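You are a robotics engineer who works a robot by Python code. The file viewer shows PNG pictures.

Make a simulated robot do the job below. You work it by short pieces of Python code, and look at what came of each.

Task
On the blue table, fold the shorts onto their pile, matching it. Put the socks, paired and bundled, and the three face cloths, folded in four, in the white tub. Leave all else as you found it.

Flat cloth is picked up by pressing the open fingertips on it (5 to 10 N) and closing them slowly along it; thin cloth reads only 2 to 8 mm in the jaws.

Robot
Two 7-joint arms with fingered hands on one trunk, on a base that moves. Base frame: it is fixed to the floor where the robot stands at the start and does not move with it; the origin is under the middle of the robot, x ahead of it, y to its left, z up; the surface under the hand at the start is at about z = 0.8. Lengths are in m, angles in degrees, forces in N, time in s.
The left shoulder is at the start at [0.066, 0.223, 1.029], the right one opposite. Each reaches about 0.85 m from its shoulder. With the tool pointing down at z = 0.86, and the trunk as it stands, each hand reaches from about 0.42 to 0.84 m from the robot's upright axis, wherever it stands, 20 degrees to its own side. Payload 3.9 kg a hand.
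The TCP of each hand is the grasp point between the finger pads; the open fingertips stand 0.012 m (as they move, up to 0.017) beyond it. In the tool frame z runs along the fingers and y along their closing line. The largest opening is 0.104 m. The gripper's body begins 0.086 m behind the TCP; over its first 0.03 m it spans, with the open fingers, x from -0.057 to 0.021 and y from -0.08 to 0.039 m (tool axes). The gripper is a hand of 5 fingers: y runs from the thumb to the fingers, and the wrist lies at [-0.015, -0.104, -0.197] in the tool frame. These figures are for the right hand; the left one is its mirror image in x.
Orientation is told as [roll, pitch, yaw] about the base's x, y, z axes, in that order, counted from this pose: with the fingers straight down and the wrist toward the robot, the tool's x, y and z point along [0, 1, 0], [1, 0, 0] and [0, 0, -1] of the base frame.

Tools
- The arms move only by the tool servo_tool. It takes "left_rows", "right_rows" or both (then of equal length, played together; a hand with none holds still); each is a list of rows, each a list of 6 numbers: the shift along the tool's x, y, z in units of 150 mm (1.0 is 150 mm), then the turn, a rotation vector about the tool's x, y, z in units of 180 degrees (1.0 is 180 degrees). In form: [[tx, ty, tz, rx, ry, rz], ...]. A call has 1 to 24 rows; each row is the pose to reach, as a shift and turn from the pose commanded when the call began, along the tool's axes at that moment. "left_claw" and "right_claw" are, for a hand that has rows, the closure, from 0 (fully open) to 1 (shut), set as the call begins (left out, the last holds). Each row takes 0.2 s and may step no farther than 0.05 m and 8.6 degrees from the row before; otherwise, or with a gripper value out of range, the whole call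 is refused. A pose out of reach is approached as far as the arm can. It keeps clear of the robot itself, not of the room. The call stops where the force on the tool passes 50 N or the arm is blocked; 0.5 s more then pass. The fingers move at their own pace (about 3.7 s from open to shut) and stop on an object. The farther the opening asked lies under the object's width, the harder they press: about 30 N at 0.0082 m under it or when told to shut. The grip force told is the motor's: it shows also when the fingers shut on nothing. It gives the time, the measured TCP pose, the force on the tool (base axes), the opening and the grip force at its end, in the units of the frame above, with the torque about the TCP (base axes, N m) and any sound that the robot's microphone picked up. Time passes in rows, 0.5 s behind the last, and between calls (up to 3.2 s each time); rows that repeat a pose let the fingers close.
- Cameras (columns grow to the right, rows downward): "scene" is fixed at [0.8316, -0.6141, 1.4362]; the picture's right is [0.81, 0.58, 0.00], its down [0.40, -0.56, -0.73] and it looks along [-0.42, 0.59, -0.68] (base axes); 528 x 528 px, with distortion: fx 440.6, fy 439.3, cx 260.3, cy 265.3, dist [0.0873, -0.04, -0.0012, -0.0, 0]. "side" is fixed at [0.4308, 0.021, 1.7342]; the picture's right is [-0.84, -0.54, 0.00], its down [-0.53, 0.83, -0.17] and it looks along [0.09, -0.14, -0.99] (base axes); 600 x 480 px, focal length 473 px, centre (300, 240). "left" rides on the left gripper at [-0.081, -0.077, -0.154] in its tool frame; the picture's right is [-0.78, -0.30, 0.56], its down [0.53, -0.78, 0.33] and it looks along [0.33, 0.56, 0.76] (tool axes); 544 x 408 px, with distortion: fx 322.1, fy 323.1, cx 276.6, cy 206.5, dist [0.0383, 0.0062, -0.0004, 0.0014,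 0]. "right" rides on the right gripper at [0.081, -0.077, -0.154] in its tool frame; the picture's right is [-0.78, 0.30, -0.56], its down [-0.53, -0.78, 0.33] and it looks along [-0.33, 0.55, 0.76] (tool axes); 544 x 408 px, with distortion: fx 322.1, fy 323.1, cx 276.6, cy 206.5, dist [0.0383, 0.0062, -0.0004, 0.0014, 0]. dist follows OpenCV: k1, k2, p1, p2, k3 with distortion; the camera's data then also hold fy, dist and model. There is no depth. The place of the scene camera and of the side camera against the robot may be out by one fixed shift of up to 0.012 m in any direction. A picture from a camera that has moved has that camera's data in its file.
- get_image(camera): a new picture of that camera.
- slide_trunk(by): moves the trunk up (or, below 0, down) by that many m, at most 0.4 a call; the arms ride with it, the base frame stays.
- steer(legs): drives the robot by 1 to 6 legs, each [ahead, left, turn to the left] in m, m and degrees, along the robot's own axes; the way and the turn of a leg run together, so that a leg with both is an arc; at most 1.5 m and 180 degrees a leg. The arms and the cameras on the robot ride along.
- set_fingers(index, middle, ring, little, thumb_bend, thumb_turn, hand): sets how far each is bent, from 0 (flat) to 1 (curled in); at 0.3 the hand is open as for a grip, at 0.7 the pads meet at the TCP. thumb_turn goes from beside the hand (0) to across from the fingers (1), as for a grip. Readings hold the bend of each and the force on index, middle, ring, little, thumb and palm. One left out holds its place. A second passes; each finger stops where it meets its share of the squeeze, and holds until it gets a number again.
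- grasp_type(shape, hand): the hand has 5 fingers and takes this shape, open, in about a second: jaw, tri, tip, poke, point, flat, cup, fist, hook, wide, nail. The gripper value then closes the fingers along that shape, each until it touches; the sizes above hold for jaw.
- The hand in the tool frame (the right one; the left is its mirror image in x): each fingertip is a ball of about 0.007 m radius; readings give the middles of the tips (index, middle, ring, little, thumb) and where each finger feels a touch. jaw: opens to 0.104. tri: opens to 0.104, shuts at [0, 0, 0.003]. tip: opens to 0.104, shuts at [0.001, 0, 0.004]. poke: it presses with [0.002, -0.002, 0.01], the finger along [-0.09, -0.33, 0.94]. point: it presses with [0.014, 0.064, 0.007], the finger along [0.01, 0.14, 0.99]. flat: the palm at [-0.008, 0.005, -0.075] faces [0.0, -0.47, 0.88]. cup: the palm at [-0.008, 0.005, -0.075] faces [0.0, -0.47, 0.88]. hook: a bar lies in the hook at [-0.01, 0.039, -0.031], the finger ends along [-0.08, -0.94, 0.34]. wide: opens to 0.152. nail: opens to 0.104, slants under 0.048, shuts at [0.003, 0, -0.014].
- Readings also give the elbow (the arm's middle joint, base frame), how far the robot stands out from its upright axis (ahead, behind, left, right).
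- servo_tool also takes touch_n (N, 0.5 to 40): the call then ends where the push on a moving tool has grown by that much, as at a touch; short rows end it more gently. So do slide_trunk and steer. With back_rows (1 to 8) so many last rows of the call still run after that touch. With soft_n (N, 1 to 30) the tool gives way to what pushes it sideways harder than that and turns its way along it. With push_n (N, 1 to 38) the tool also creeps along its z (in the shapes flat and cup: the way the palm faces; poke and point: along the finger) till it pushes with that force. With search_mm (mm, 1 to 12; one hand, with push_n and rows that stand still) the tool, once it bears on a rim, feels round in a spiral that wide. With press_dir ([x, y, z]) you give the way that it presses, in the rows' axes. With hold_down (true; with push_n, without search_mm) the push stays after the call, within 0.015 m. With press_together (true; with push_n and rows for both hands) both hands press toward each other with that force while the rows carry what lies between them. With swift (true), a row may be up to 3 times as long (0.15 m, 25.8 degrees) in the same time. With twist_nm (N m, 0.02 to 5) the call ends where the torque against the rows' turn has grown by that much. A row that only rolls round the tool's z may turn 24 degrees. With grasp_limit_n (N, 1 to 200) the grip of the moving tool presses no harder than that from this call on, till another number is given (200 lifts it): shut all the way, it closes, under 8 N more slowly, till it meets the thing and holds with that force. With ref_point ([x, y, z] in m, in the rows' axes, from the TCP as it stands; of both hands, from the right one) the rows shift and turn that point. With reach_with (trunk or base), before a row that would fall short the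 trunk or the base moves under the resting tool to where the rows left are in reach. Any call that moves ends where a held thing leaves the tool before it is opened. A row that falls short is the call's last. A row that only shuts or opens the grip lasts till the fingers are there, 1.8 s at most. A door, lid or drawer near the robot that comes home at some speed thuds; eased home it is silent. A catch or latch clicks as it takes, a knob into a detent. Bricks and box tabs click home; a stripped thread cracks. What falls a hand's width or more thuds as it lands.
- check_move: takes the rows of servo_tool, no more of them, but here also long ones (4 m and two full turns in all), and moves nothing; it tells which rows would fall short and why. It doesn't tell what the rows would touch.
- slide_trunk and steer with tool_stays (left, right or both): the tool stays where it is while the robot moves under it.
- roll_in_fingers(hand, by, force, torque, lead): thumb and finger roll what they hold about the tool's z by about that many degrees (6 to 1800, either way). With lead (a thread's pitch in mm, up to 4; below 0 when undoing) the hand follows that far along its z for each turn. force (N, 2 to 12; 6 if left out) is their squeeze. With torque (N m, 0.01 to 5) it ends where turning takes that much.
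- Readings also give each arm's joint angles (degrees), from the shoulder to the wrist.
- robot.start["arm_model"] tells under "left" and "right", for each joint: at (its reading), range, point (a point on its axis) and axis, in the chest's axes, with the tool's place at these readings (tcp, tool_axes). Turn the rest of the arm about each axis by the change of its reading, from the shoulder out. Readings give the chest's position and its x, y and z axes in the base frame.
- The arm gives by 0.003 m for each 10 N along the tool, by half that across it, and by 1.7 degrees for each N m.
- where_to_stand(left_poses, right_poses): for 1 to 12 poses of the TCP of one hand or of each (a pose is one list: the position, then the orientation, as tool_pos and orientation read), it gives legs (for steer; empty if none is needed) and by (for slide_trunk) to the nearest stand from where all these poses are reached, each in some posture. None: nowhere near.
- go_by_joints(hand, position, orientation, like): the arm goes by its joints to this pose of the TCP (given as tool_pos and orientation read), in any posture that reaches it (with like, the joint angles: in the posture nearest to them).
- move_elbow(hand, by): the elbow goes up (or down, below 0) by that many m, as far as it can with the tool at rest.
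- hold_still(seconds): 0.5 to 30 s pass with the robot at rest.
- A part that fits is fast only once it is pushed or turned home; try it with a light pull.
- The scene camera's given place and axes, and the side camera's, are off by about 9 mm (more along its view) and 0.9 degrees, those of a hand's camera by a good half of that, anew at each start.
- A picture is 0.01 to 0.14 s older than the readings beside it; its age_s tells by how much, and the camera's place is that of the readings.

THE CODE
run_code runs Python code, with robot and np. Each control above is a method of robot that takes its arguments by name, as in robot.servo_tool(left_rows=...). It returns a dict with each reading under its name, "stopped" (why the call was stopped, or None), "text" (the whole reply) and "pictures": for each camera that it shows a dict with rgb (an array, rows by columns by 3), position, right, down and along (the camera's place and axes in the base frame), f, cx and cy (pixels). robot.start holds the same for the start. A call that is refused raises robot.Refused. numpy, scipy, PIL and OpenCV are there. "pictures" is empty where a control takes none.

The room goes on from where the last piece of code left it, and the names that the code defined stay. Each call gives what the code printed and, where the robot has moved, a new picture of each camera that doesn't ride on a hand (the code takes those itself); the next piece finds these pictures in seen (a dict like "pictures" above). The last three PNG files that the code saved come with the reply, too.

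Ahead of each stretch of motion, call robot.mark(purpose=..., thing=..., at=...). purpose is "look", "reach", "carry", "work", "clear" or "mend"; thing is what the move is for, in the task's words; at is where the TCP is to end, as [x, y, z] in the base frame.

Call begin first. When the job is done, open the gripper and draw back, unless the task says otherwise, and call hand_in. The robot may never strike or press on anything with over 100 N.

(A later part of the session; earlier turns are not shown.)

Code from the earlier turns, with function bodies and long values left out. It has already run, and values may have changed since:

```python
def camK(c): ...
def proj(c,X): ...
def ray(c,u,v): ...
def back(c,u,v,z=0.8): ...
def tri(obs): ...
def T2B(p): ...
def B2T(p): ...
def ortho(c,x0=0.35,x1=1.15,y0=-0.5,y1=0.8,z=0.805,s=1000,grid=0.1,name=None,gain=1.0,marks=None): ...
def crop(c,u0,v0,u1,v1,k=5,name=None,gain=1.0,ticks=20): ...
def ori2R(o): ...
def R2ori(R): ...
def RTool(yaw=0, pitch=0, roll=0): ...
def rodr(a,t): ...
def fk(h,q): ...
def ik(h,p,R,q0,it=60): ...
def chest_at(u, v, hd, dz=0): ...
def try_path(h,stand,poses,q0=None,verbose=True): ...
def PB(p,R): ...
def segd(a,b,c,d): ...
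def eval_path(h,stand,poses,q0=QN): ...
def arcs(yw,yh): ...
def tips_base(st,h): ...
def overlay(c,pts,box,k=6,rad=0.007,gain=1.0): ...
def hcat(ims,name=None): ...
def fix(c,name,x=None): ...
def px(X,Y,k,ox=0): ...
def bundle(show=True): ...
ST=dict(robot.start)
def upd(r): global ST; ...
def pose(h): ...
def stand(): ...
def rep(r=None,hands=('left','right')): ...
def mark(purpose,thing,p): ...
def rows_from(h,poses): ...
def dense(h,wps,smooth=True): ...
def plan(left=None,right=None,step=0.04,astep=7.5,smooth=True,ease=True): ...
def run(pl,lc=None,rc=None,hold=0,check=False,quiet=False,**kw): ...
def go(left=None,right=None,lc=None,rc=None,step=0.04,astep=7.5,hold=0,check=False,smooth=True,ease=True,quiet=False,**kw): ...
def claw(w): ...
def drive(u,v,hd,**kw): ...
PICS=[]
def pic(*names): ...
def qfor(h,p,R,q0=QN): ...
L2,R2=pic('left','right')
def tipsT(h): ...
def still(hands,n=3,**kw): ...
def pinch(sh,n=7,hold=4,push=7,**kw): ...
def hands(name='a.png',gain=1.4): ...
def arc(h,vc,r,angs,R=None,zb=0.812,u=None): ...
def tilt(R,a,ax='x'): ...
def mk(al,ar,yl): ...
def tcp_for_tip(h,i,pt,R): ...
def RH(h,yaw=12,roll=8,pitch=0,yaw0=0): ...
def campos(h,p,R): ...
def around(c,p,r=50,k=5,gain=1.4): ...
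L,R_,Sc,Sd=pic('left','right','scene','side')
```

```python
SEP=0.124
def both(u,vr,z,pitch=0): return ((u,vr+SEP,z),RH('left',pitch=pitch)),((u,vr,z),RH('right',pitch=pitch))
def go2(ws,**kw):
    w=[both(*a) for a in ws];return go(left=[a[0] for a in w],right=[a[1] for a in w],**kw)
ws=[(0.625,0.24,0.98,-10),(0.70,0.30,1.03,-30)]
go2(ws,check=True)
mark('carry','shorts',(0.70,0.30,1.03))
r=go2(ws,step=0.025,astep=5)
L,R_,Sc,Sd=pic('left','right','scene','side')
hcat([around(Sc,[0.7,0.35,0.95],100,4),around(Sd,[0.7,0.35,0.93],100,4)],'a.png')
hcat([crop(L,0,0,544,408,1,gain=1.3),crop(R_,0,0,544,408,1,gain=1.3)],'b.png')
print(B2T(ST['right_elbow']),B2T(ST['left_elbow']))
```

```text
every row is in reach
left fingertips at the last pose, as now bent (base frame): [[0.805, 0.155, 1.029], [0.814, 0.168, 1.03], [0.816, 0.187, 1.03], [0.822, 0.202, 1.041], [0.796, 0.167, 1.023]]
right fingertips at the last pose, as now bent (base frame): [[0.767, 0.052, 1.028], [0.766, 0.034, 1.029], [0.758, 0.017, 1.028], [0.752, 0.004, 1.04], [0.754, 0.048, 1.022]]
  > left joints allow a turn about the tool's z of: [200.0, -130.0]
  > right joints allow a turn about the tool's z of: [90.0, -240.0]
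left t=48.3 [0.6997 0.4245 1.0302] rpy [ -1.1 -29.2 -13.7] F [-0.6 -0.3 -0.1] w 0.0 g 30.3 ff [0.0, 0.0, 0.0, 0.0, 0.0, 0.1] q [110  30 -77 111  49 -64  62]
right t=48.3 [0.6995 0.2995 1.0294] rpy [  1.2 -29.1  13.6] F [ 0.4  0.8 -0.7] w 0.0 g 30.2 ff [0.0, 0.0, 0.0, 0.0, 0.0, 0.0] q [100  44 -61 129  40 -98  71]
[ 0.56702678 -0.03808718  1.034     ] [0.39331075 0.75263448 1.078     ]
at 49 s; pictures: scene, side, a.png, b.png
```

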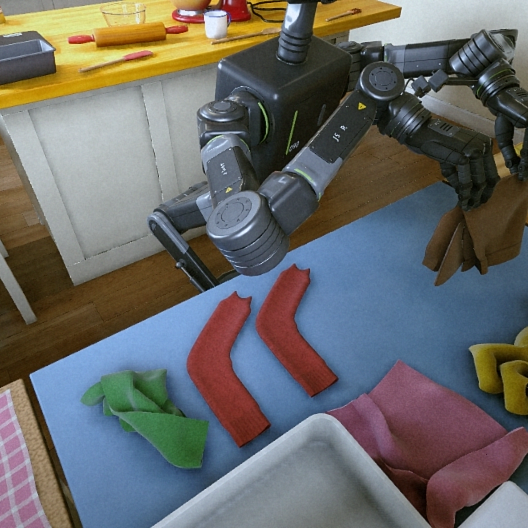

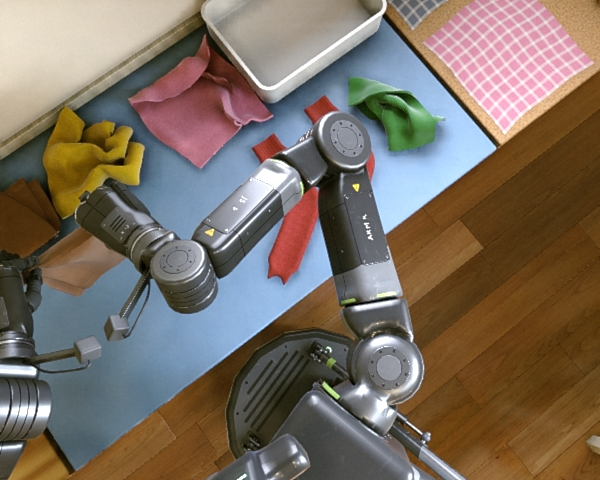

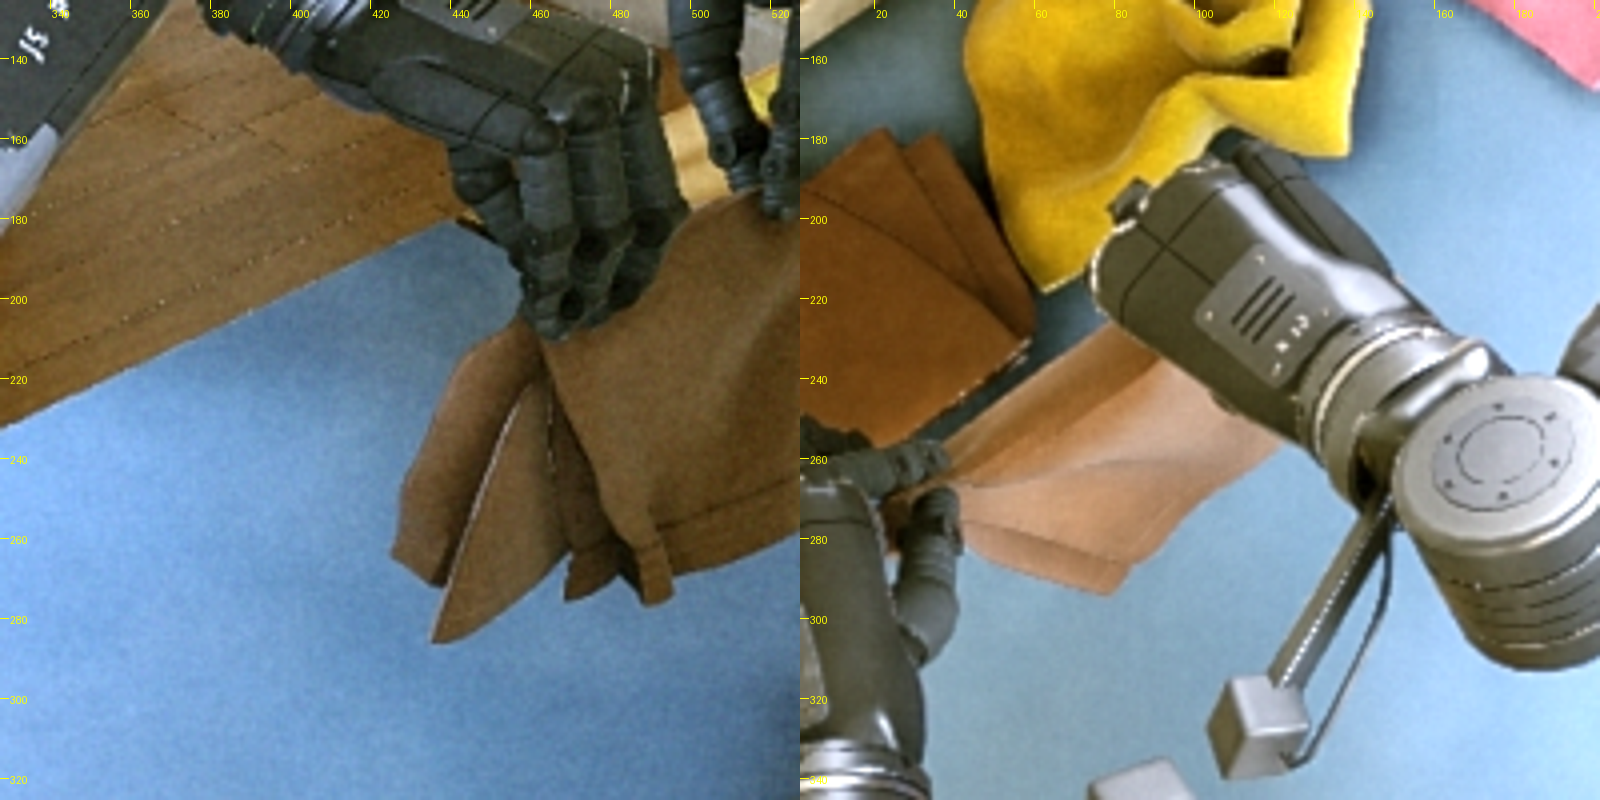

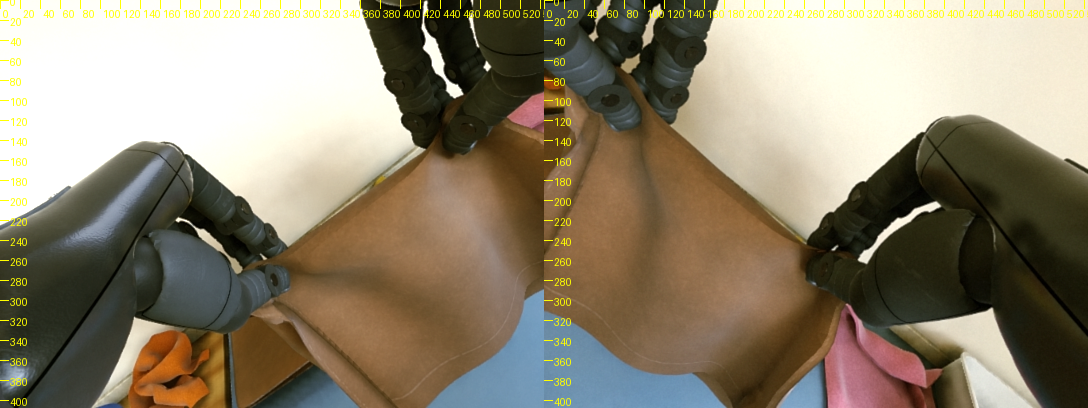

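```python
def backv(c,u,v,vv):
    p,d=ray(c,u,v);p=B2T(p);d=B2T(d);return p+d*(vv-p[1])/d[1]
for nm,uv in dict(nearleg=(425,264),nearleg2=(438,272),innerleg=(436,286),w1=(469,275),w2=(489,276)).items():
    print(nm,[np.round(backv(Sc,*uv,vv),3) for vv in (0.26,0.3,0.34)])
print('inner corner',tri([(Sd,78,294),(L,400,412)]),B2T(tri([(Sd,78,294),(L,400,412)])[0]))
for st in [(0.146,0.303,15,0),(0.21,0.36,10,0),(0.21,0.36,10,0.08)]:
    print(st)
    for i,h in enumerate(('left','right')):
        ps=[(0.72,0.3,1.02,-60)] if st[0]<0.2 else [(0.97,0.457,1.0,-60),(0.9,0.457,0.94,-55),(0.83,0.457,0.845,-30)]
        try_path(h,st,[both(*a)[i] for a in ps],ST[h+'_joint angles'])
go2([(0.73,0.3,1.02,-60)],check=True)
```

```text
nearleg [array([0.682, 0.26 , 0.896]), array([0.661, 0.3  , 0.858]), array([0.639, 0.34 , 0.82 ])]
nearleg2 [array([0.709, 0.26 , 0.897]), array([0.69 , 0.3  , 0.859]), array([0.67 , 0.34 , 0.821])]
innerleg [array([0.715, 0.26 , 0.867]), array([0.696, 0.3  , 0.827]), array([0.676, 0.34 , 0.787])]
w1 [array([0.759, 0.26 , 0.929]), array([0.742, 0.3  , 0.893]), array([0.726, 0.34 , 0.858])]
w2 [array([0.786, 0.26 , 0.949]), array([0.772, 0.3  , 0.914]), array([0.758, 0.34 , 0.88 ])]
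inner corner (array([0.75923445, 0.17695857, 0.93092524]), [array([ 2.8, -0.3]), array([-8. , -1.2])]) [0.65514498 0.42253561 0.93092524]
(0.146, 0.303, 15, 0)
left [0.72  0.424 1.02 ] err 0.000 [ 88.  31. -74. 119.  -3. -56.  71.] elbow [0.39 0.76 0.97]
right [0.72 0.3  1.02] err 0.000 [ 84.  47. -69. 137.  -8. -87.  70.] elbow [ 0.55 -0.05  0.96]
(0.21, 0.36, 10, 0)
left [0.97  0.581 1.   ] err 0.000 [ 86.  29. -66.  76.   2. -19.  62.] elbow [0.49 0.78 0.96]
left [0.9   0.581 0.94 ] err 0.000 [ 76.  38. -63.  95.   2. -28.  61.] elbow [0.45 0.82 0.92]
left [0.83  0.581 0.845] err 0.000 [ 80.  45. -73. 103.  31. -41.  51.] elbow [0.43 0.85 0.94]
right [0.97  0.457 1.   ] err 0.000 [ 87.  18. -71.  82. -14. -56.  73.] elbow [0.63 0.12 0.96]
right [0.9   0.457 0.94 ] err 0.000 [ 77.  20. -68.  97. -16. -66.  69.] elbow [0.61 0.11 0.9 ]
right [0.83  0.457 0.845] err 0.000 [ 71.  20. -65. 104.   4. -79.  65.] elbow [0.6  0.11 0.88]
(0.21, 0.36, 10, 0.08)
left [0.97  0.581 1.   ] err 0.000 [ 74.  27. -59.  73. -17. -14.  70.] elbow [0.48 0.77 0.98]
left [0.9   0.581 0.94 ] err 0.000 [ 64.  35. -59.  90. -15. -22.  68.] elbow [0.43 0.8  0.95]
left [0.83  0.581 0.845] err 0.000 [ 71.  43. -74.  98.  18. -35.  57.] elbow [0.42 0.84 0.99]
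right [0.97  0.457 1.   ] err 0.000 [ 79.  18. -72.  79. -25. -53.  81.] elbow [0.62 0.12 0.99]
right [0.9   0.457 0.94 ] err 0.000 [ 67.  19. -68.  93. -28. -61.  75.] elbow [0.59 0.11 0.94]
right [0.83  0.457 0.845] err 0.000 [ 60.  19. -64.  99.  -7. -71.  66.] elbow [0.57 0.11 0.91]
every row is in reach
left fingertips at the last pose, as now bent (base frame): [[0.833, 0.144, 1.023], [0.843, 0.159, 1.026], [0.842, 0.178, 1.022], [0.845, 0.194, 1.033], [0.828, 0.155, 1.011]]
right fingertips at the last pose, as now bent (base frame): [[0.797, 0.042, 1.022], [0.794, 0.024, 1.024], [0.787, 0.008, 1.023], [0.775, -0.004, 1.033], [0.787, 0.037, 1.011]]
at 52 s; pictures: scene, side
```

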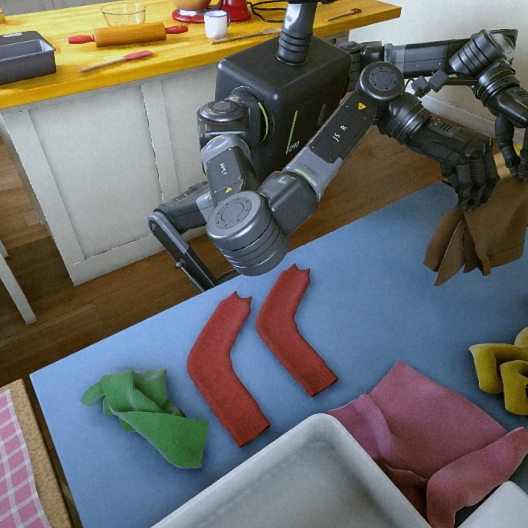

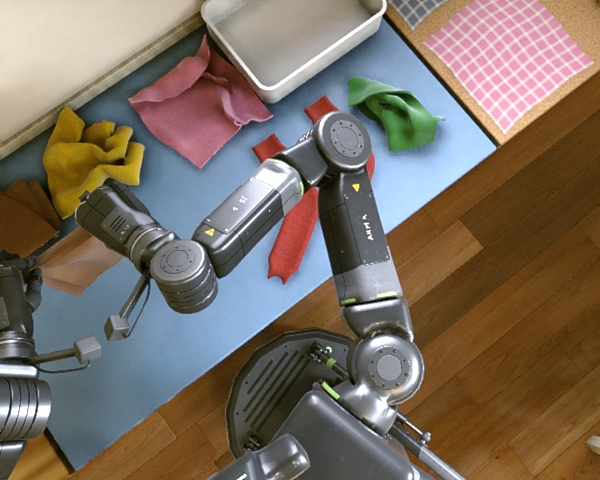

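```python
mark('carry','shorts',(0.735,0.30,1.03))
r=go2([(0.735,0.30,1.03,-58)],step=0.025,astep=6)
L,R_,Sc,Sd=pic('left','right','scene','side')
hcat([around(Sc,[0.7,0.35,0.95],100,4),around(Sd,[0.7,0.35,0.93],100,4)],'a.png')
hcat([crop(L,0,0,544,408,1,gain=1.3),crop(R_,0,0,544,408,1,gain=1.3)],'b.png')
print(B2T(ST['right_elbow']),B2T(ST['left_elbow']))
```

```text
> left joints allow a turn about the tool's z of: [220.0, -100.0]
  > right joints allow a turn about the tool's z of: [100.0, -290.0]
left t=54.0 [0.7345 0.4244 1.0299] rpy [ 10.7 -55.8 -22. ] F [-0.  -0.5 -0.3] w 0.0 g 30.3 ff [0.0, 0.0, 0.0, 0.0, 0.1, 0.0] q [ 96  31 -78 116   2 -55  74]
right t=54.0 [0.7356 0.2999 1.03  ] rpy [-10.5 -56.   22. ] F [-0.   0.9 -0.6] w 0.0 g 29.9 ff [0.0, 0.0, 0.0, 0.1, 0.0, 0.0] q [ 93  48 -74 134  -1 -86  74]
[ 0.55453236 -0.05955552  0.998     ] [0.39253304 0.75777307 1.004     ]
at 55 s; pictures: scene, side, a.png, b.png
```

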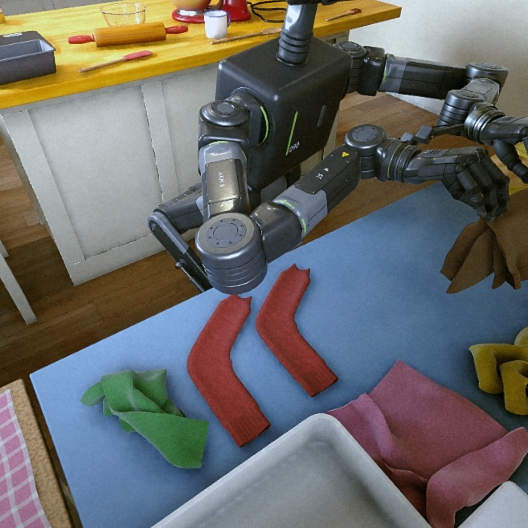

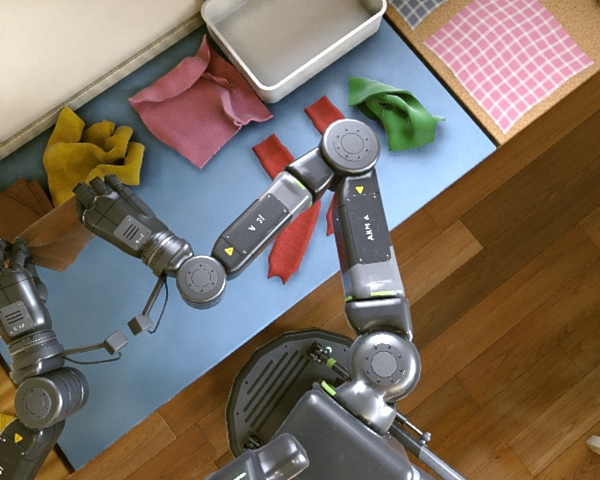

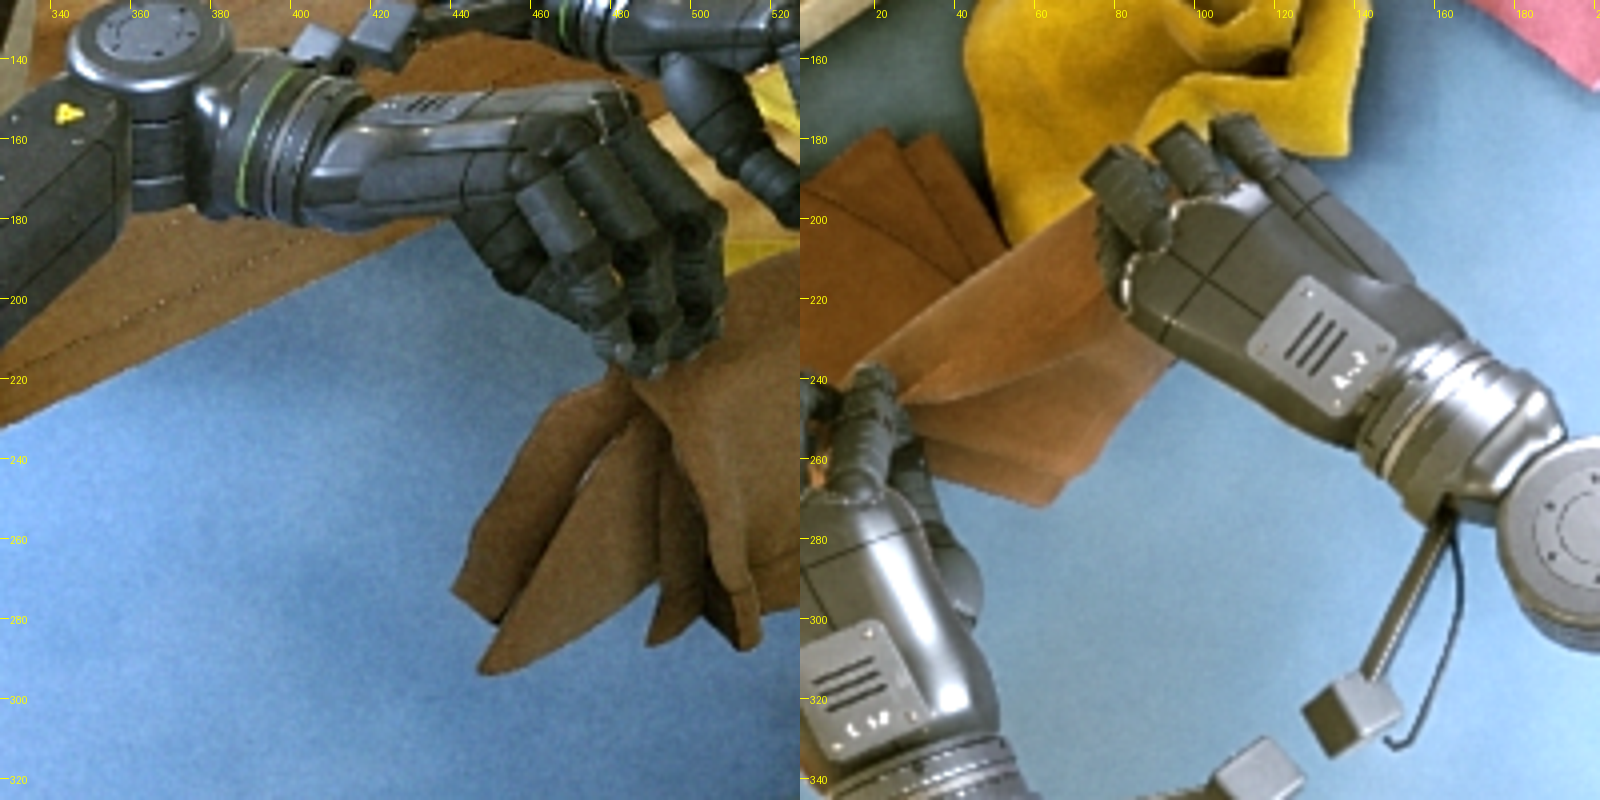

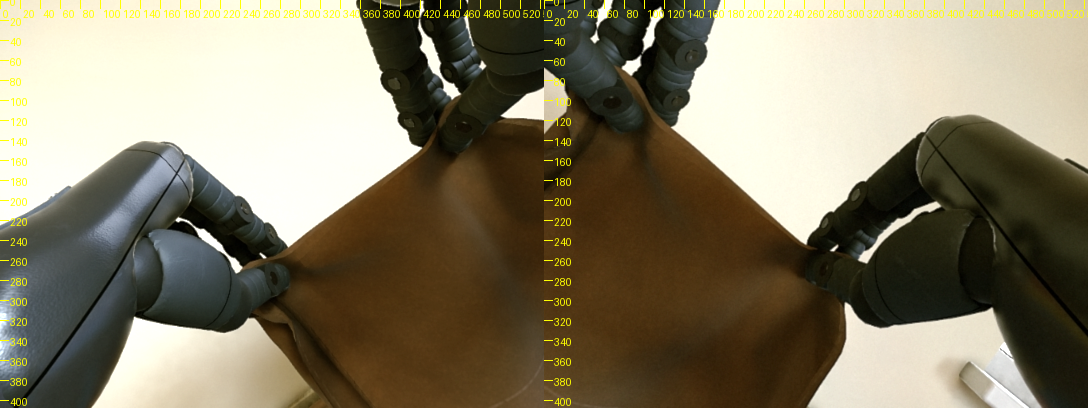

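```python
Lb=[p for p in PICS if p['name']=='left']
print([np.round(B2T(p['position']),2) for p in Lb])
for a,b in [((863,306),(941,483)),((933,419),(1030,616))]:
    Xs,e=tri([(fix(L2,'left'),*px(*a,2)),(Lb[4],*px(*b,2))]);print(np.round(B2T(Xs),3),e)
zb=Xs[2]
hcat([ortho(Sd,-0.1,0.6,-0.05,0.7,z=zb,s=1000,gain=1.3,marks=[stand()[:2],(0.47,0.606)]),ortho(fix(L2,'left'),-0.1,0.6,-0.05,0.7,z=zb,s=1000,gain=1.3,marks=[stand()[:2],(0.47,0.606)])],'a.png')
```

```text
[array([0.55, 0.37, 1.09]), array([0.38, 0.67, 1.  ]), array([0.38, 0.66, 0.97]), array([0.38, 0.65, 0.97]), array([0.39, 0.47, 1.13]), array([0.38, 0.25, 0.99]), array([0.38, 0.22, 0.99]), array([0.43, 0.37, 0.96]), array([0.43, 0.26, 0.96]), array([0.52, 0.32, 1.01]), array([0.52, 0.32, 0.98]), array([0.52, 0.32, 1.06]), array([0.54, 0.38, 1.13]), array([0.55, 0.38, 1.04])]
[0.359 0.238 0.249] [array([ 0.2, -0.1]), array([-0.2,  0.1])]
[0.347 0.397 0.248] [array([ 0.2, -0.1]), array([-0.2,  0.1])]
at 55 s; pictures: a.png
```

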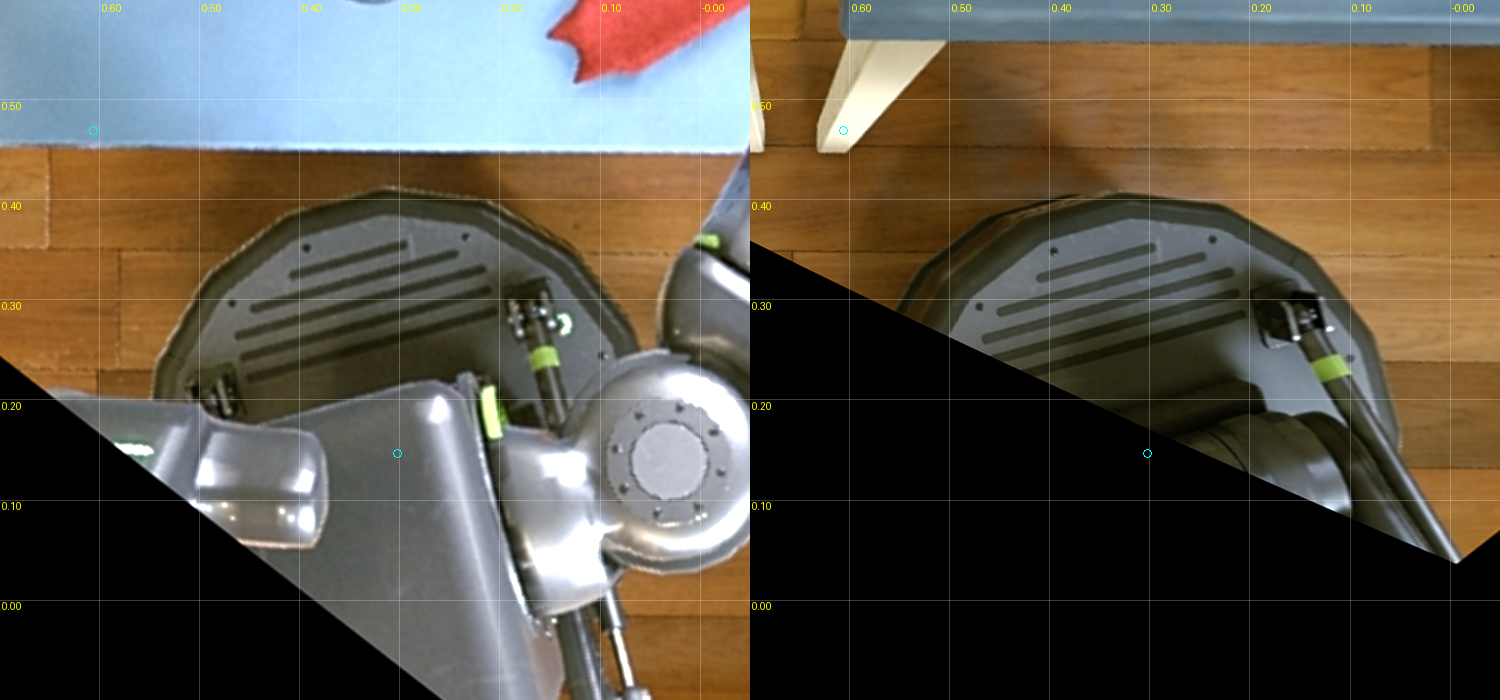

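```python
mark('carry','shorts',(0.998,0.465,1.02))
r=drive(0.21,0.365,15)
ws=[(0.85,0.455,1.035,-52),(0.998,0.465,1.02,-50)]
go2(ws,check=True)
r=go2(ws,step=0.022)
L,R_=pic('left','right')
hcat([crop(L,0,0,544,408,1,gain=1.3),crop(R_,0,0,544,408,1,gain=1.3)],'b.png')
print(B2T(ST['right_elbow']),B2T(ST['left_elbow']));print(np.round(tipsT('left'),3))
```

```text
left t=56.5 [0.799  0.487  1.0303] rpy [ 10.4 -56.  -21.7] F [ 0.3  0.  -0.1] w 0.0 g 29.7 ff [0.0, 0.1, 0.0, 0.0, 0.0, 0.0] q [ 96  31 -78 116   2 -55  74]
right t=56.5 [0.7996 0.3635 1.0304] rpy [-10.3 -56.3  22. ] F [ 0.   0.5 -0.6] w 0.0 g 29.7 ff [0.0, 0.1, 0.1, 0.1, 0.0, 0.0] q [ 92  48 -74 134  -1 -86  74]
stand [ 0.214  0.366 15.   ]
every row is in reach
left fingertips at the last pose, as now bent (base frame): [[1.142, 0.209, 1.022], [1.152, 0.223, 1.024], [1.151, 0.242, 1.022], [1.155, 0.258, 1.033], [1.135, 0.22, 1.013]]
right fingertips at the last pose, as now bent (base frame): [[1.105, 0.107, 1.021], [1.102, 0.089, 1.022], [1.094, 0.073, 1.021], [1.085, 0.061, 1.032], [1.094, 0.104, 1.012]]
  > left joints allow a turn about the tool's z of: [40.0, -100.0]
  > right joints allow a turn about the tool's z of: [100.0, -50.0]
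left t=60.5 [0.9988 0.5896 1.0198] rpy [  6.  -48.6 -18.5] F [ 0.2 -0.5  0.2] w 0.0 g 29.6 ff [0.0, 0.0, 0.1, 0.1, 0.0, 0.0] q [108  18 -93  57  37 -12  55]
right t=60.5 [0.9988 0.4642 1.0199] rpy [ -5.9 -48.4  18.2] F [ 0.   1.2 -0.8] w 0.0 g 30.0 ff [0.1, 0.0, 0.0, 0.0, 0.0, 0.1] q [ 97  25 -74  80   7 -58  68]
[0.66227475 0.13197405 1.01      ] [0.50234783 0.75662385 1.062     ]
[[1.006 0.582 1.021]
 [1.009 0.599 1.024]
 [1.003 0.616 1.022]
 [1.002 0.632 1.032]
 [0.995 0.59  1.012]]
at 61 s; pictures: scene, side, b.png
```

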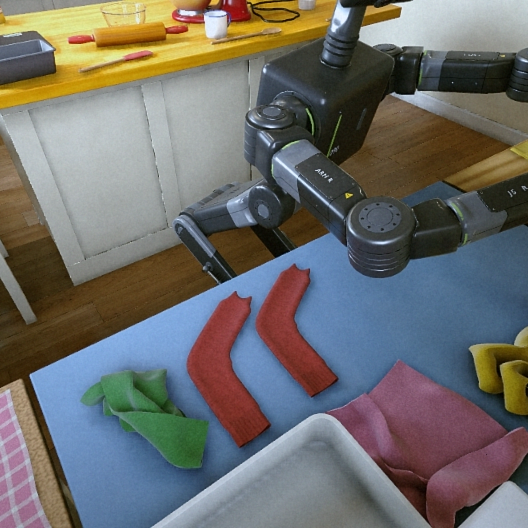

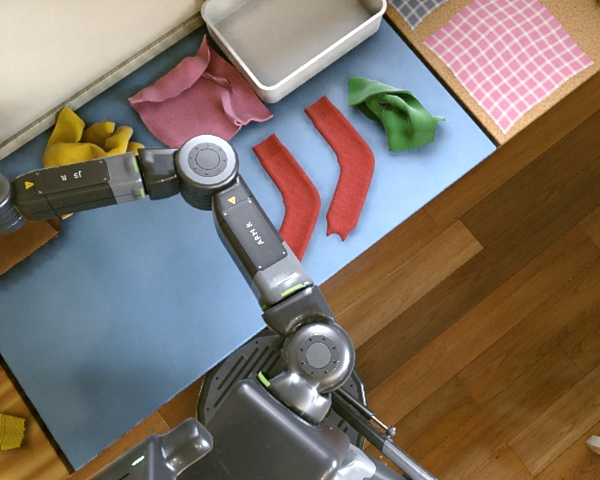

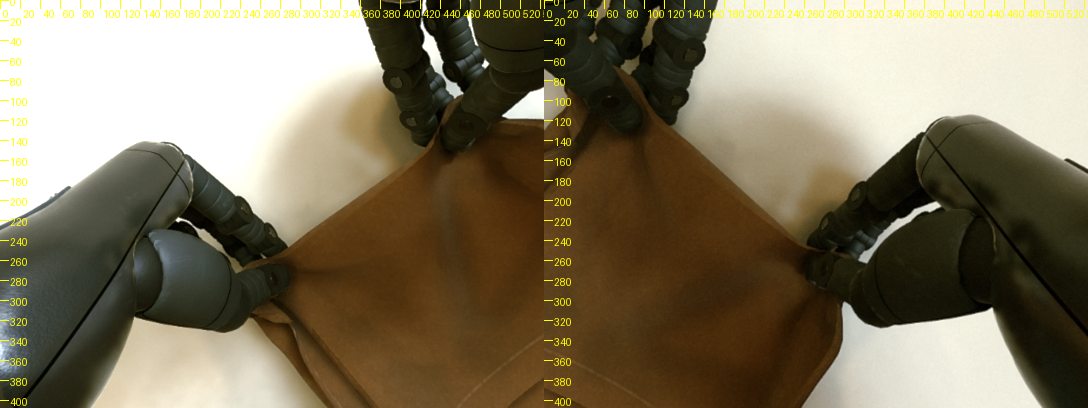

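```python
mark('carry','shorts',(0.829,0.465,0.846))
r=go2([(0.998,0.465,0.97,-45),(0.975,0.465,0.957,-38),(0.935,0.465,0.951,-30),(0.885,0.465,0.935,-22)],step=0.014,astep=4)
L,R_=pic('left','right')
crop(L,0,0,544,408,2,'a.png',gain=1.4);crop(R_,0,0,544,408,2,'b.png',gain=1.4)
print(B2T(ST['right_elbow']),B2T(ST['left_elbow']))
```

```text
> left joints allow a turn about the tool's z of: [0.0, 0.0]
  > right joints allow a turn about the tool's z of: [120.0, -130.0]
left t=64.8 [0.8845 0.5884 0.9349] rpy [ -3.3 -21.1 -12.6] F [0.3 0.1 0. ] w 0.0 g 30.1 ff [0.0, 0.1, 0.1, 0.0, 0.0, 0.0] q [ 126   24 -120   79   81  -22   44]
right t=64.8 [0.8851 0.4651 0.9345] rpy [  3.1 -21.3  13. ] F [ 0.1  0.4 -0.5] w 0.0 g 30.1 ff [0.0, 0.0, 0.1, 0.1, 0.1, 0.0] q [ 94  27 -70  95  32 -79  66]
[0.65784666 0.11764254 0.997     ] [0.45934134 0.78477419 1.146     ]
at 65 s; pictures: scene, side, a.png, b.png
```

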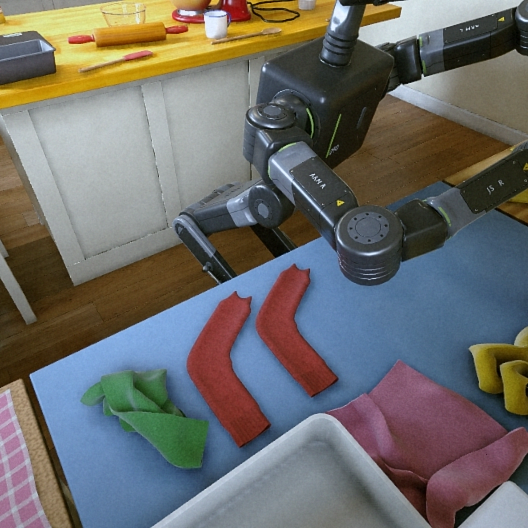

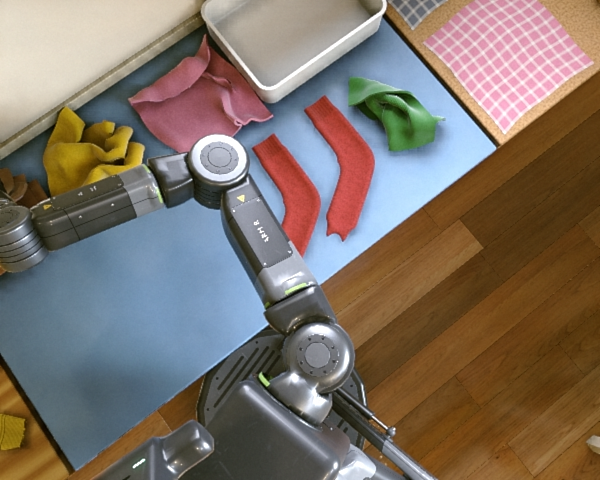

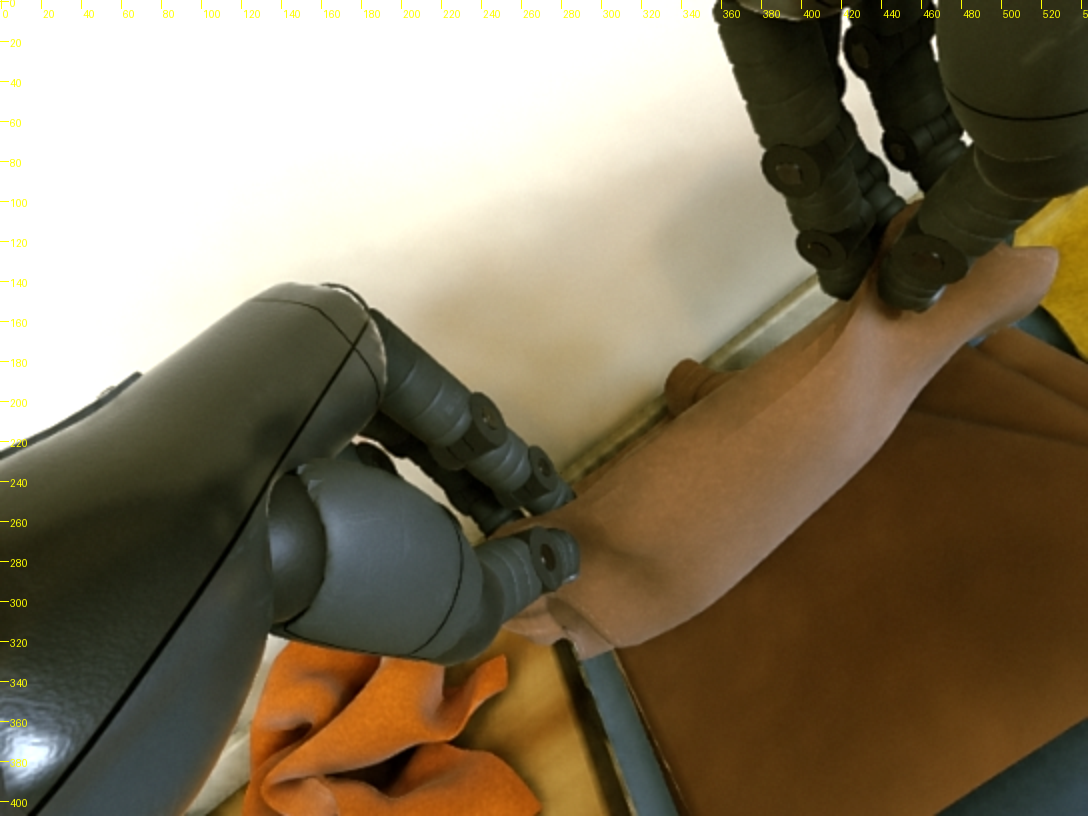

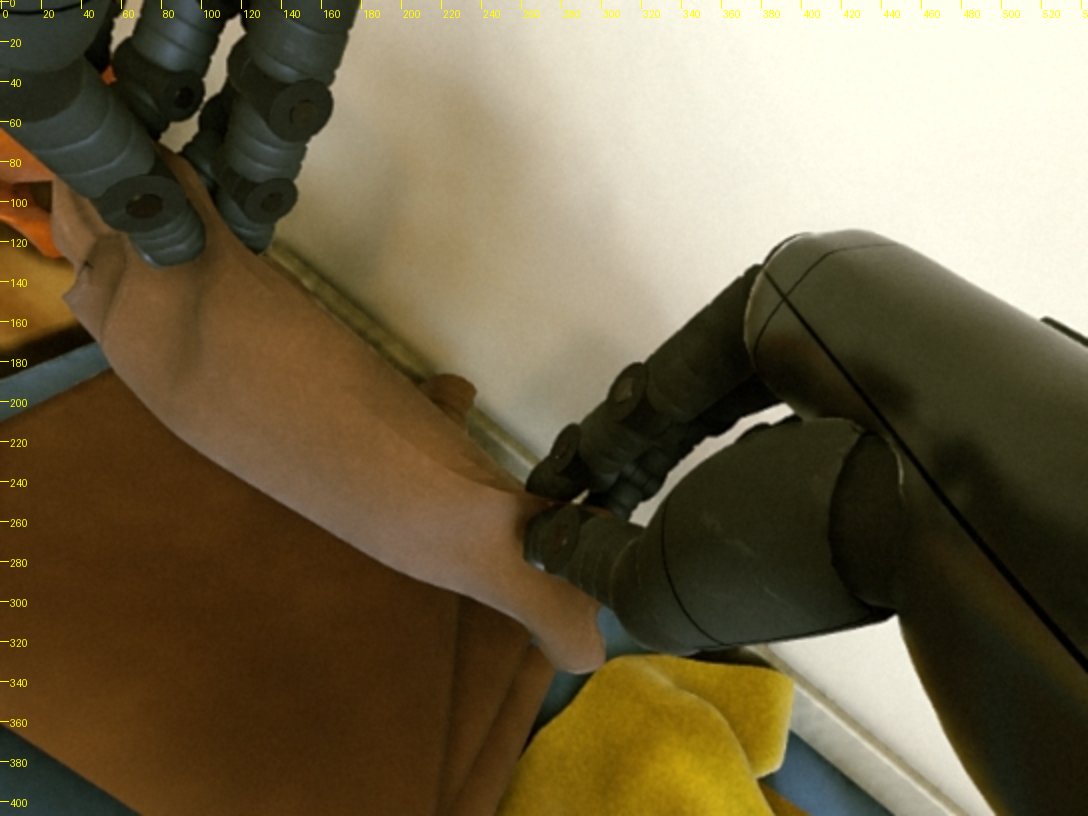

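```python
ws=[(0.853,0.463,0.905,-26),(0.834,0.463,0.872,-30),(0.829,0.463,0.85,-32)]
go2(ws,check=True)
r=go2(ws,step=0.014,astep=4)
L,R_,Sd=pic('left','right','side')
crop(L,0,0,544,408,2,'a.png',gain=1.4);crop(R_,0,0,544,408,2,'b.png',gain=1.4)
print(B2T(ST['right_elbow']),B2T(ST['left_elbow']))
hcat([ortho(c,0.75,1.05,0.37,0.67,z=0.835,s=1600,grid=0.05,gain=1.4) for c in (L,R_,Sd)],'c.png')
```

```text
every row is in reach
left fingertips at the last pose, as now bent (base frame): [[0.982, 0.263, 0.85], [0.993, 0.278, 0.851], [0.991, 0.297, 0.851], [0.999, 0.311, 0.861], [0.973, 0.275, 0.844]]
right fingertips at the last pose, as now bent (base frame): [[0.945, 0.163, 0.849], [0.942, 0.145, 0.85], [0.935, 0.129, 0.849], [0.928, 0.115, 0.861], [0.932, 0.159, 0.843]]
  > left joints allow a turn about the tool's z of: [330.0, -150.0]
  > right joints allow a turn about the tool's z of: [50.0, -70.0]
left t=67.0 [0.8275 0.5854 0.8529] rpy [ -0.7 -31.9 -14.1] F [-1.2  0.2  5.6] w 0.0 g 30.0 ff [0.0, 0.0, 0.1, 0.1, 0.0, 0.1] q [ 104   38 -105  101   19  -31   81]
right t=67.0 [0.8277 0.4628 0.8522] rpy [  0.5 -31.7  14.3] F [-1.3 -0.2  4.2] w 0.0 g 29.7 ff [0.0, 0.0, 0.0, 0.0, 0.0, 0.1] q [ 84  30 -81 111   8 -82  82]
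[0.64535225 0.09617421 0.943     ] [0.42693434 0.84858474 1.036     ]
at 67 s; pictures: scene, side, a.png, b.png, c.png
```

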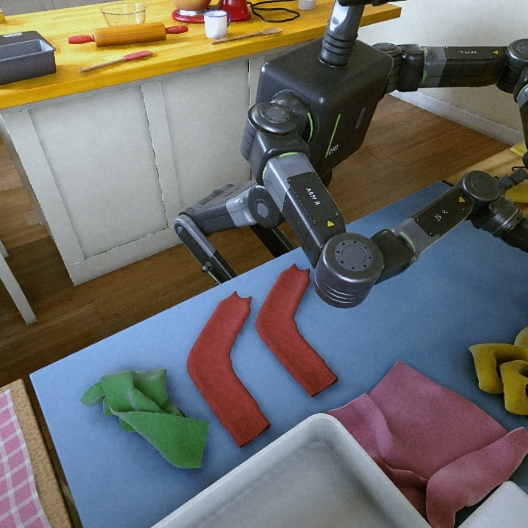

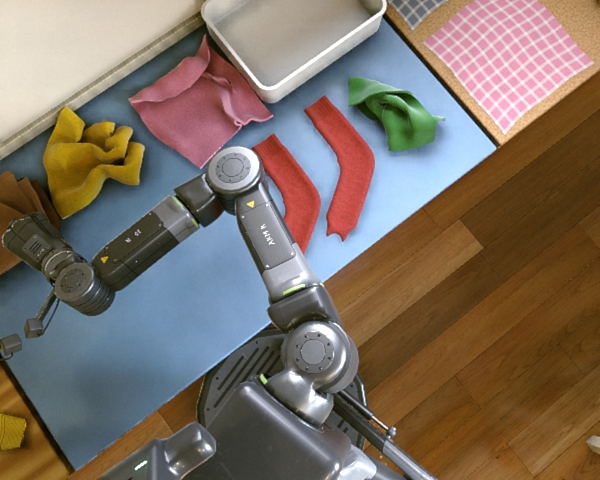

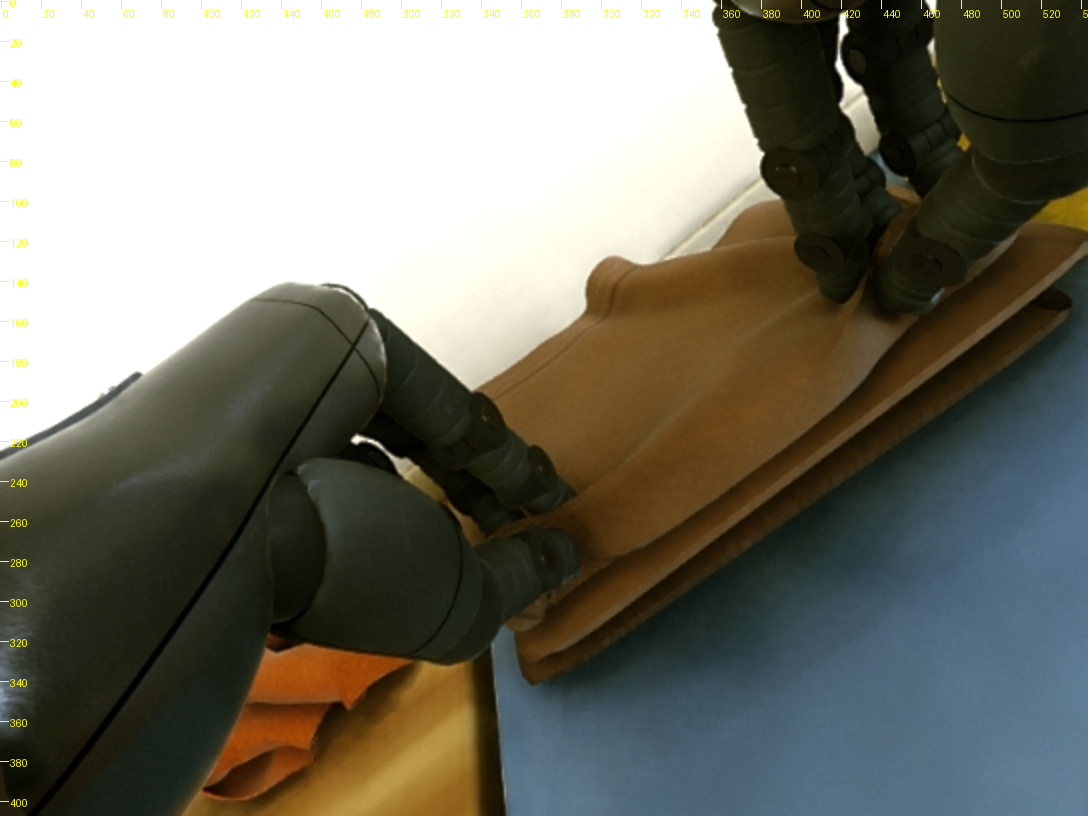

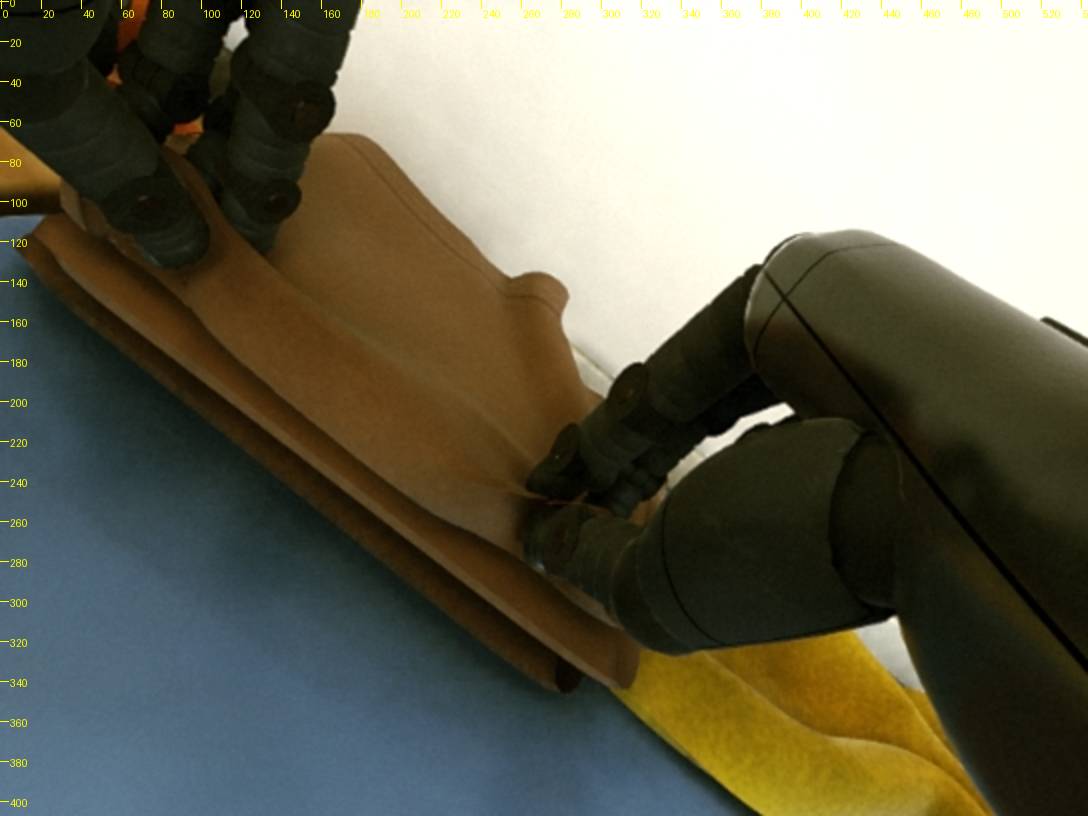

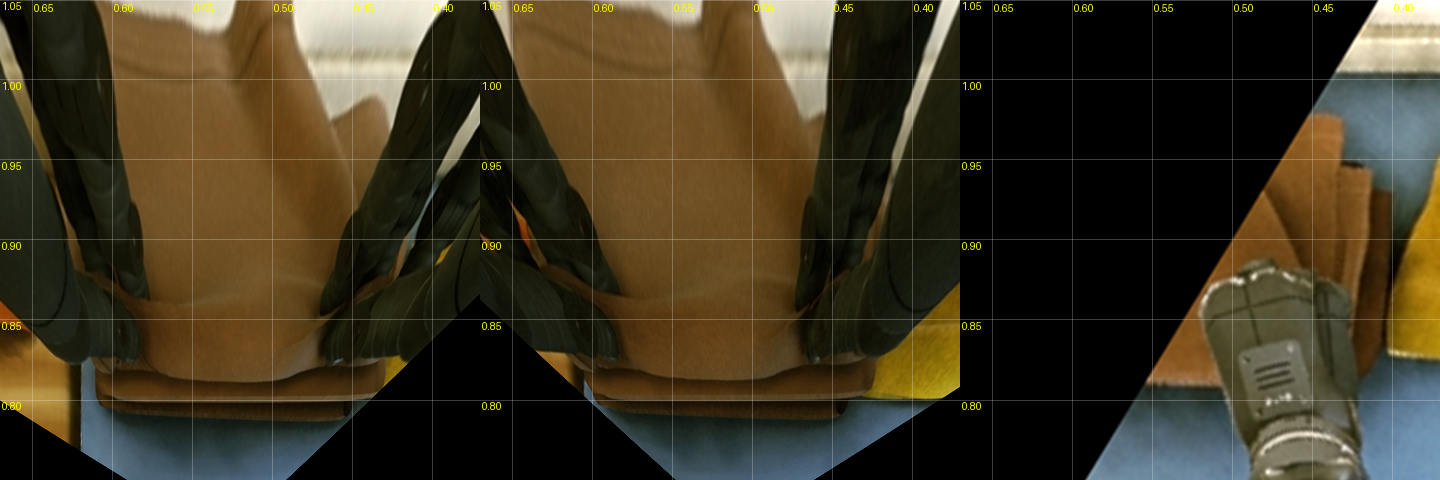

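```python
mark('clear','shorts',(0.74,0.44,0.96))
pl={h:[(pose(h)[0]+np.array([-0.008,0,0.007])*(i+1)/7,pose(h)[1]) for i in range(7)] for h in('left','right')}
r=run(pl,lc=claw(0.035),rc=claw(0.035),quiet=True)
r=go(left=[both(0.80,0.463,0.885,-30)[0],((0.745,0.575,0.96),RH('left',pitch=-8))],right=[both(0.80,0.463,0.885,-30)[1],((0.745,0.41,0.96),RH('right',pitch=-8))],step=0.022)
L,R_,Sd=pic('left','right','side')
crop(L,0,0,544,408,2,'a.png',gain=1.4);crop(R_,0,0,544,408,2,'b.png',gain=1.4)
hcat([ortho(c,0.77,1.07,0.37,0.67,z=0.84,s=1600,grid=0.05,gain=1.4) for c in (L,R_,Sd)],'c.png')
```

```text
> left joints allow a turn about the tool's z of: [130.0, -170.0]
  > right joints allow a turn about the tool's z of: [130.0, -220.0]
left t=70.8 [0.7449 0.5743 0.9595] rpy [ -6.4  -7.9 -12. ] F [ 0.3 -0.1  0.2] w 0.038 g 0.0 ff [0.1, 0.0, 0.0, 0.1, 0.0, 0.0] q [ 137   36 -116  104   90  -41   47]
right t=70.8 [0.7447 0.4091 0.9595] rpy [ 6.6 -8.  11.9] F [ 0.3  0.3 -0.3] w 0.0357 g 0.1 ff [0.0, 0.0, 0.0, 0.0, 0.1, 0.1] q [  95   35  -60  119   52 -101   75]
at 71 s; pictures: scene, side, a.png, b.png, c.png
```

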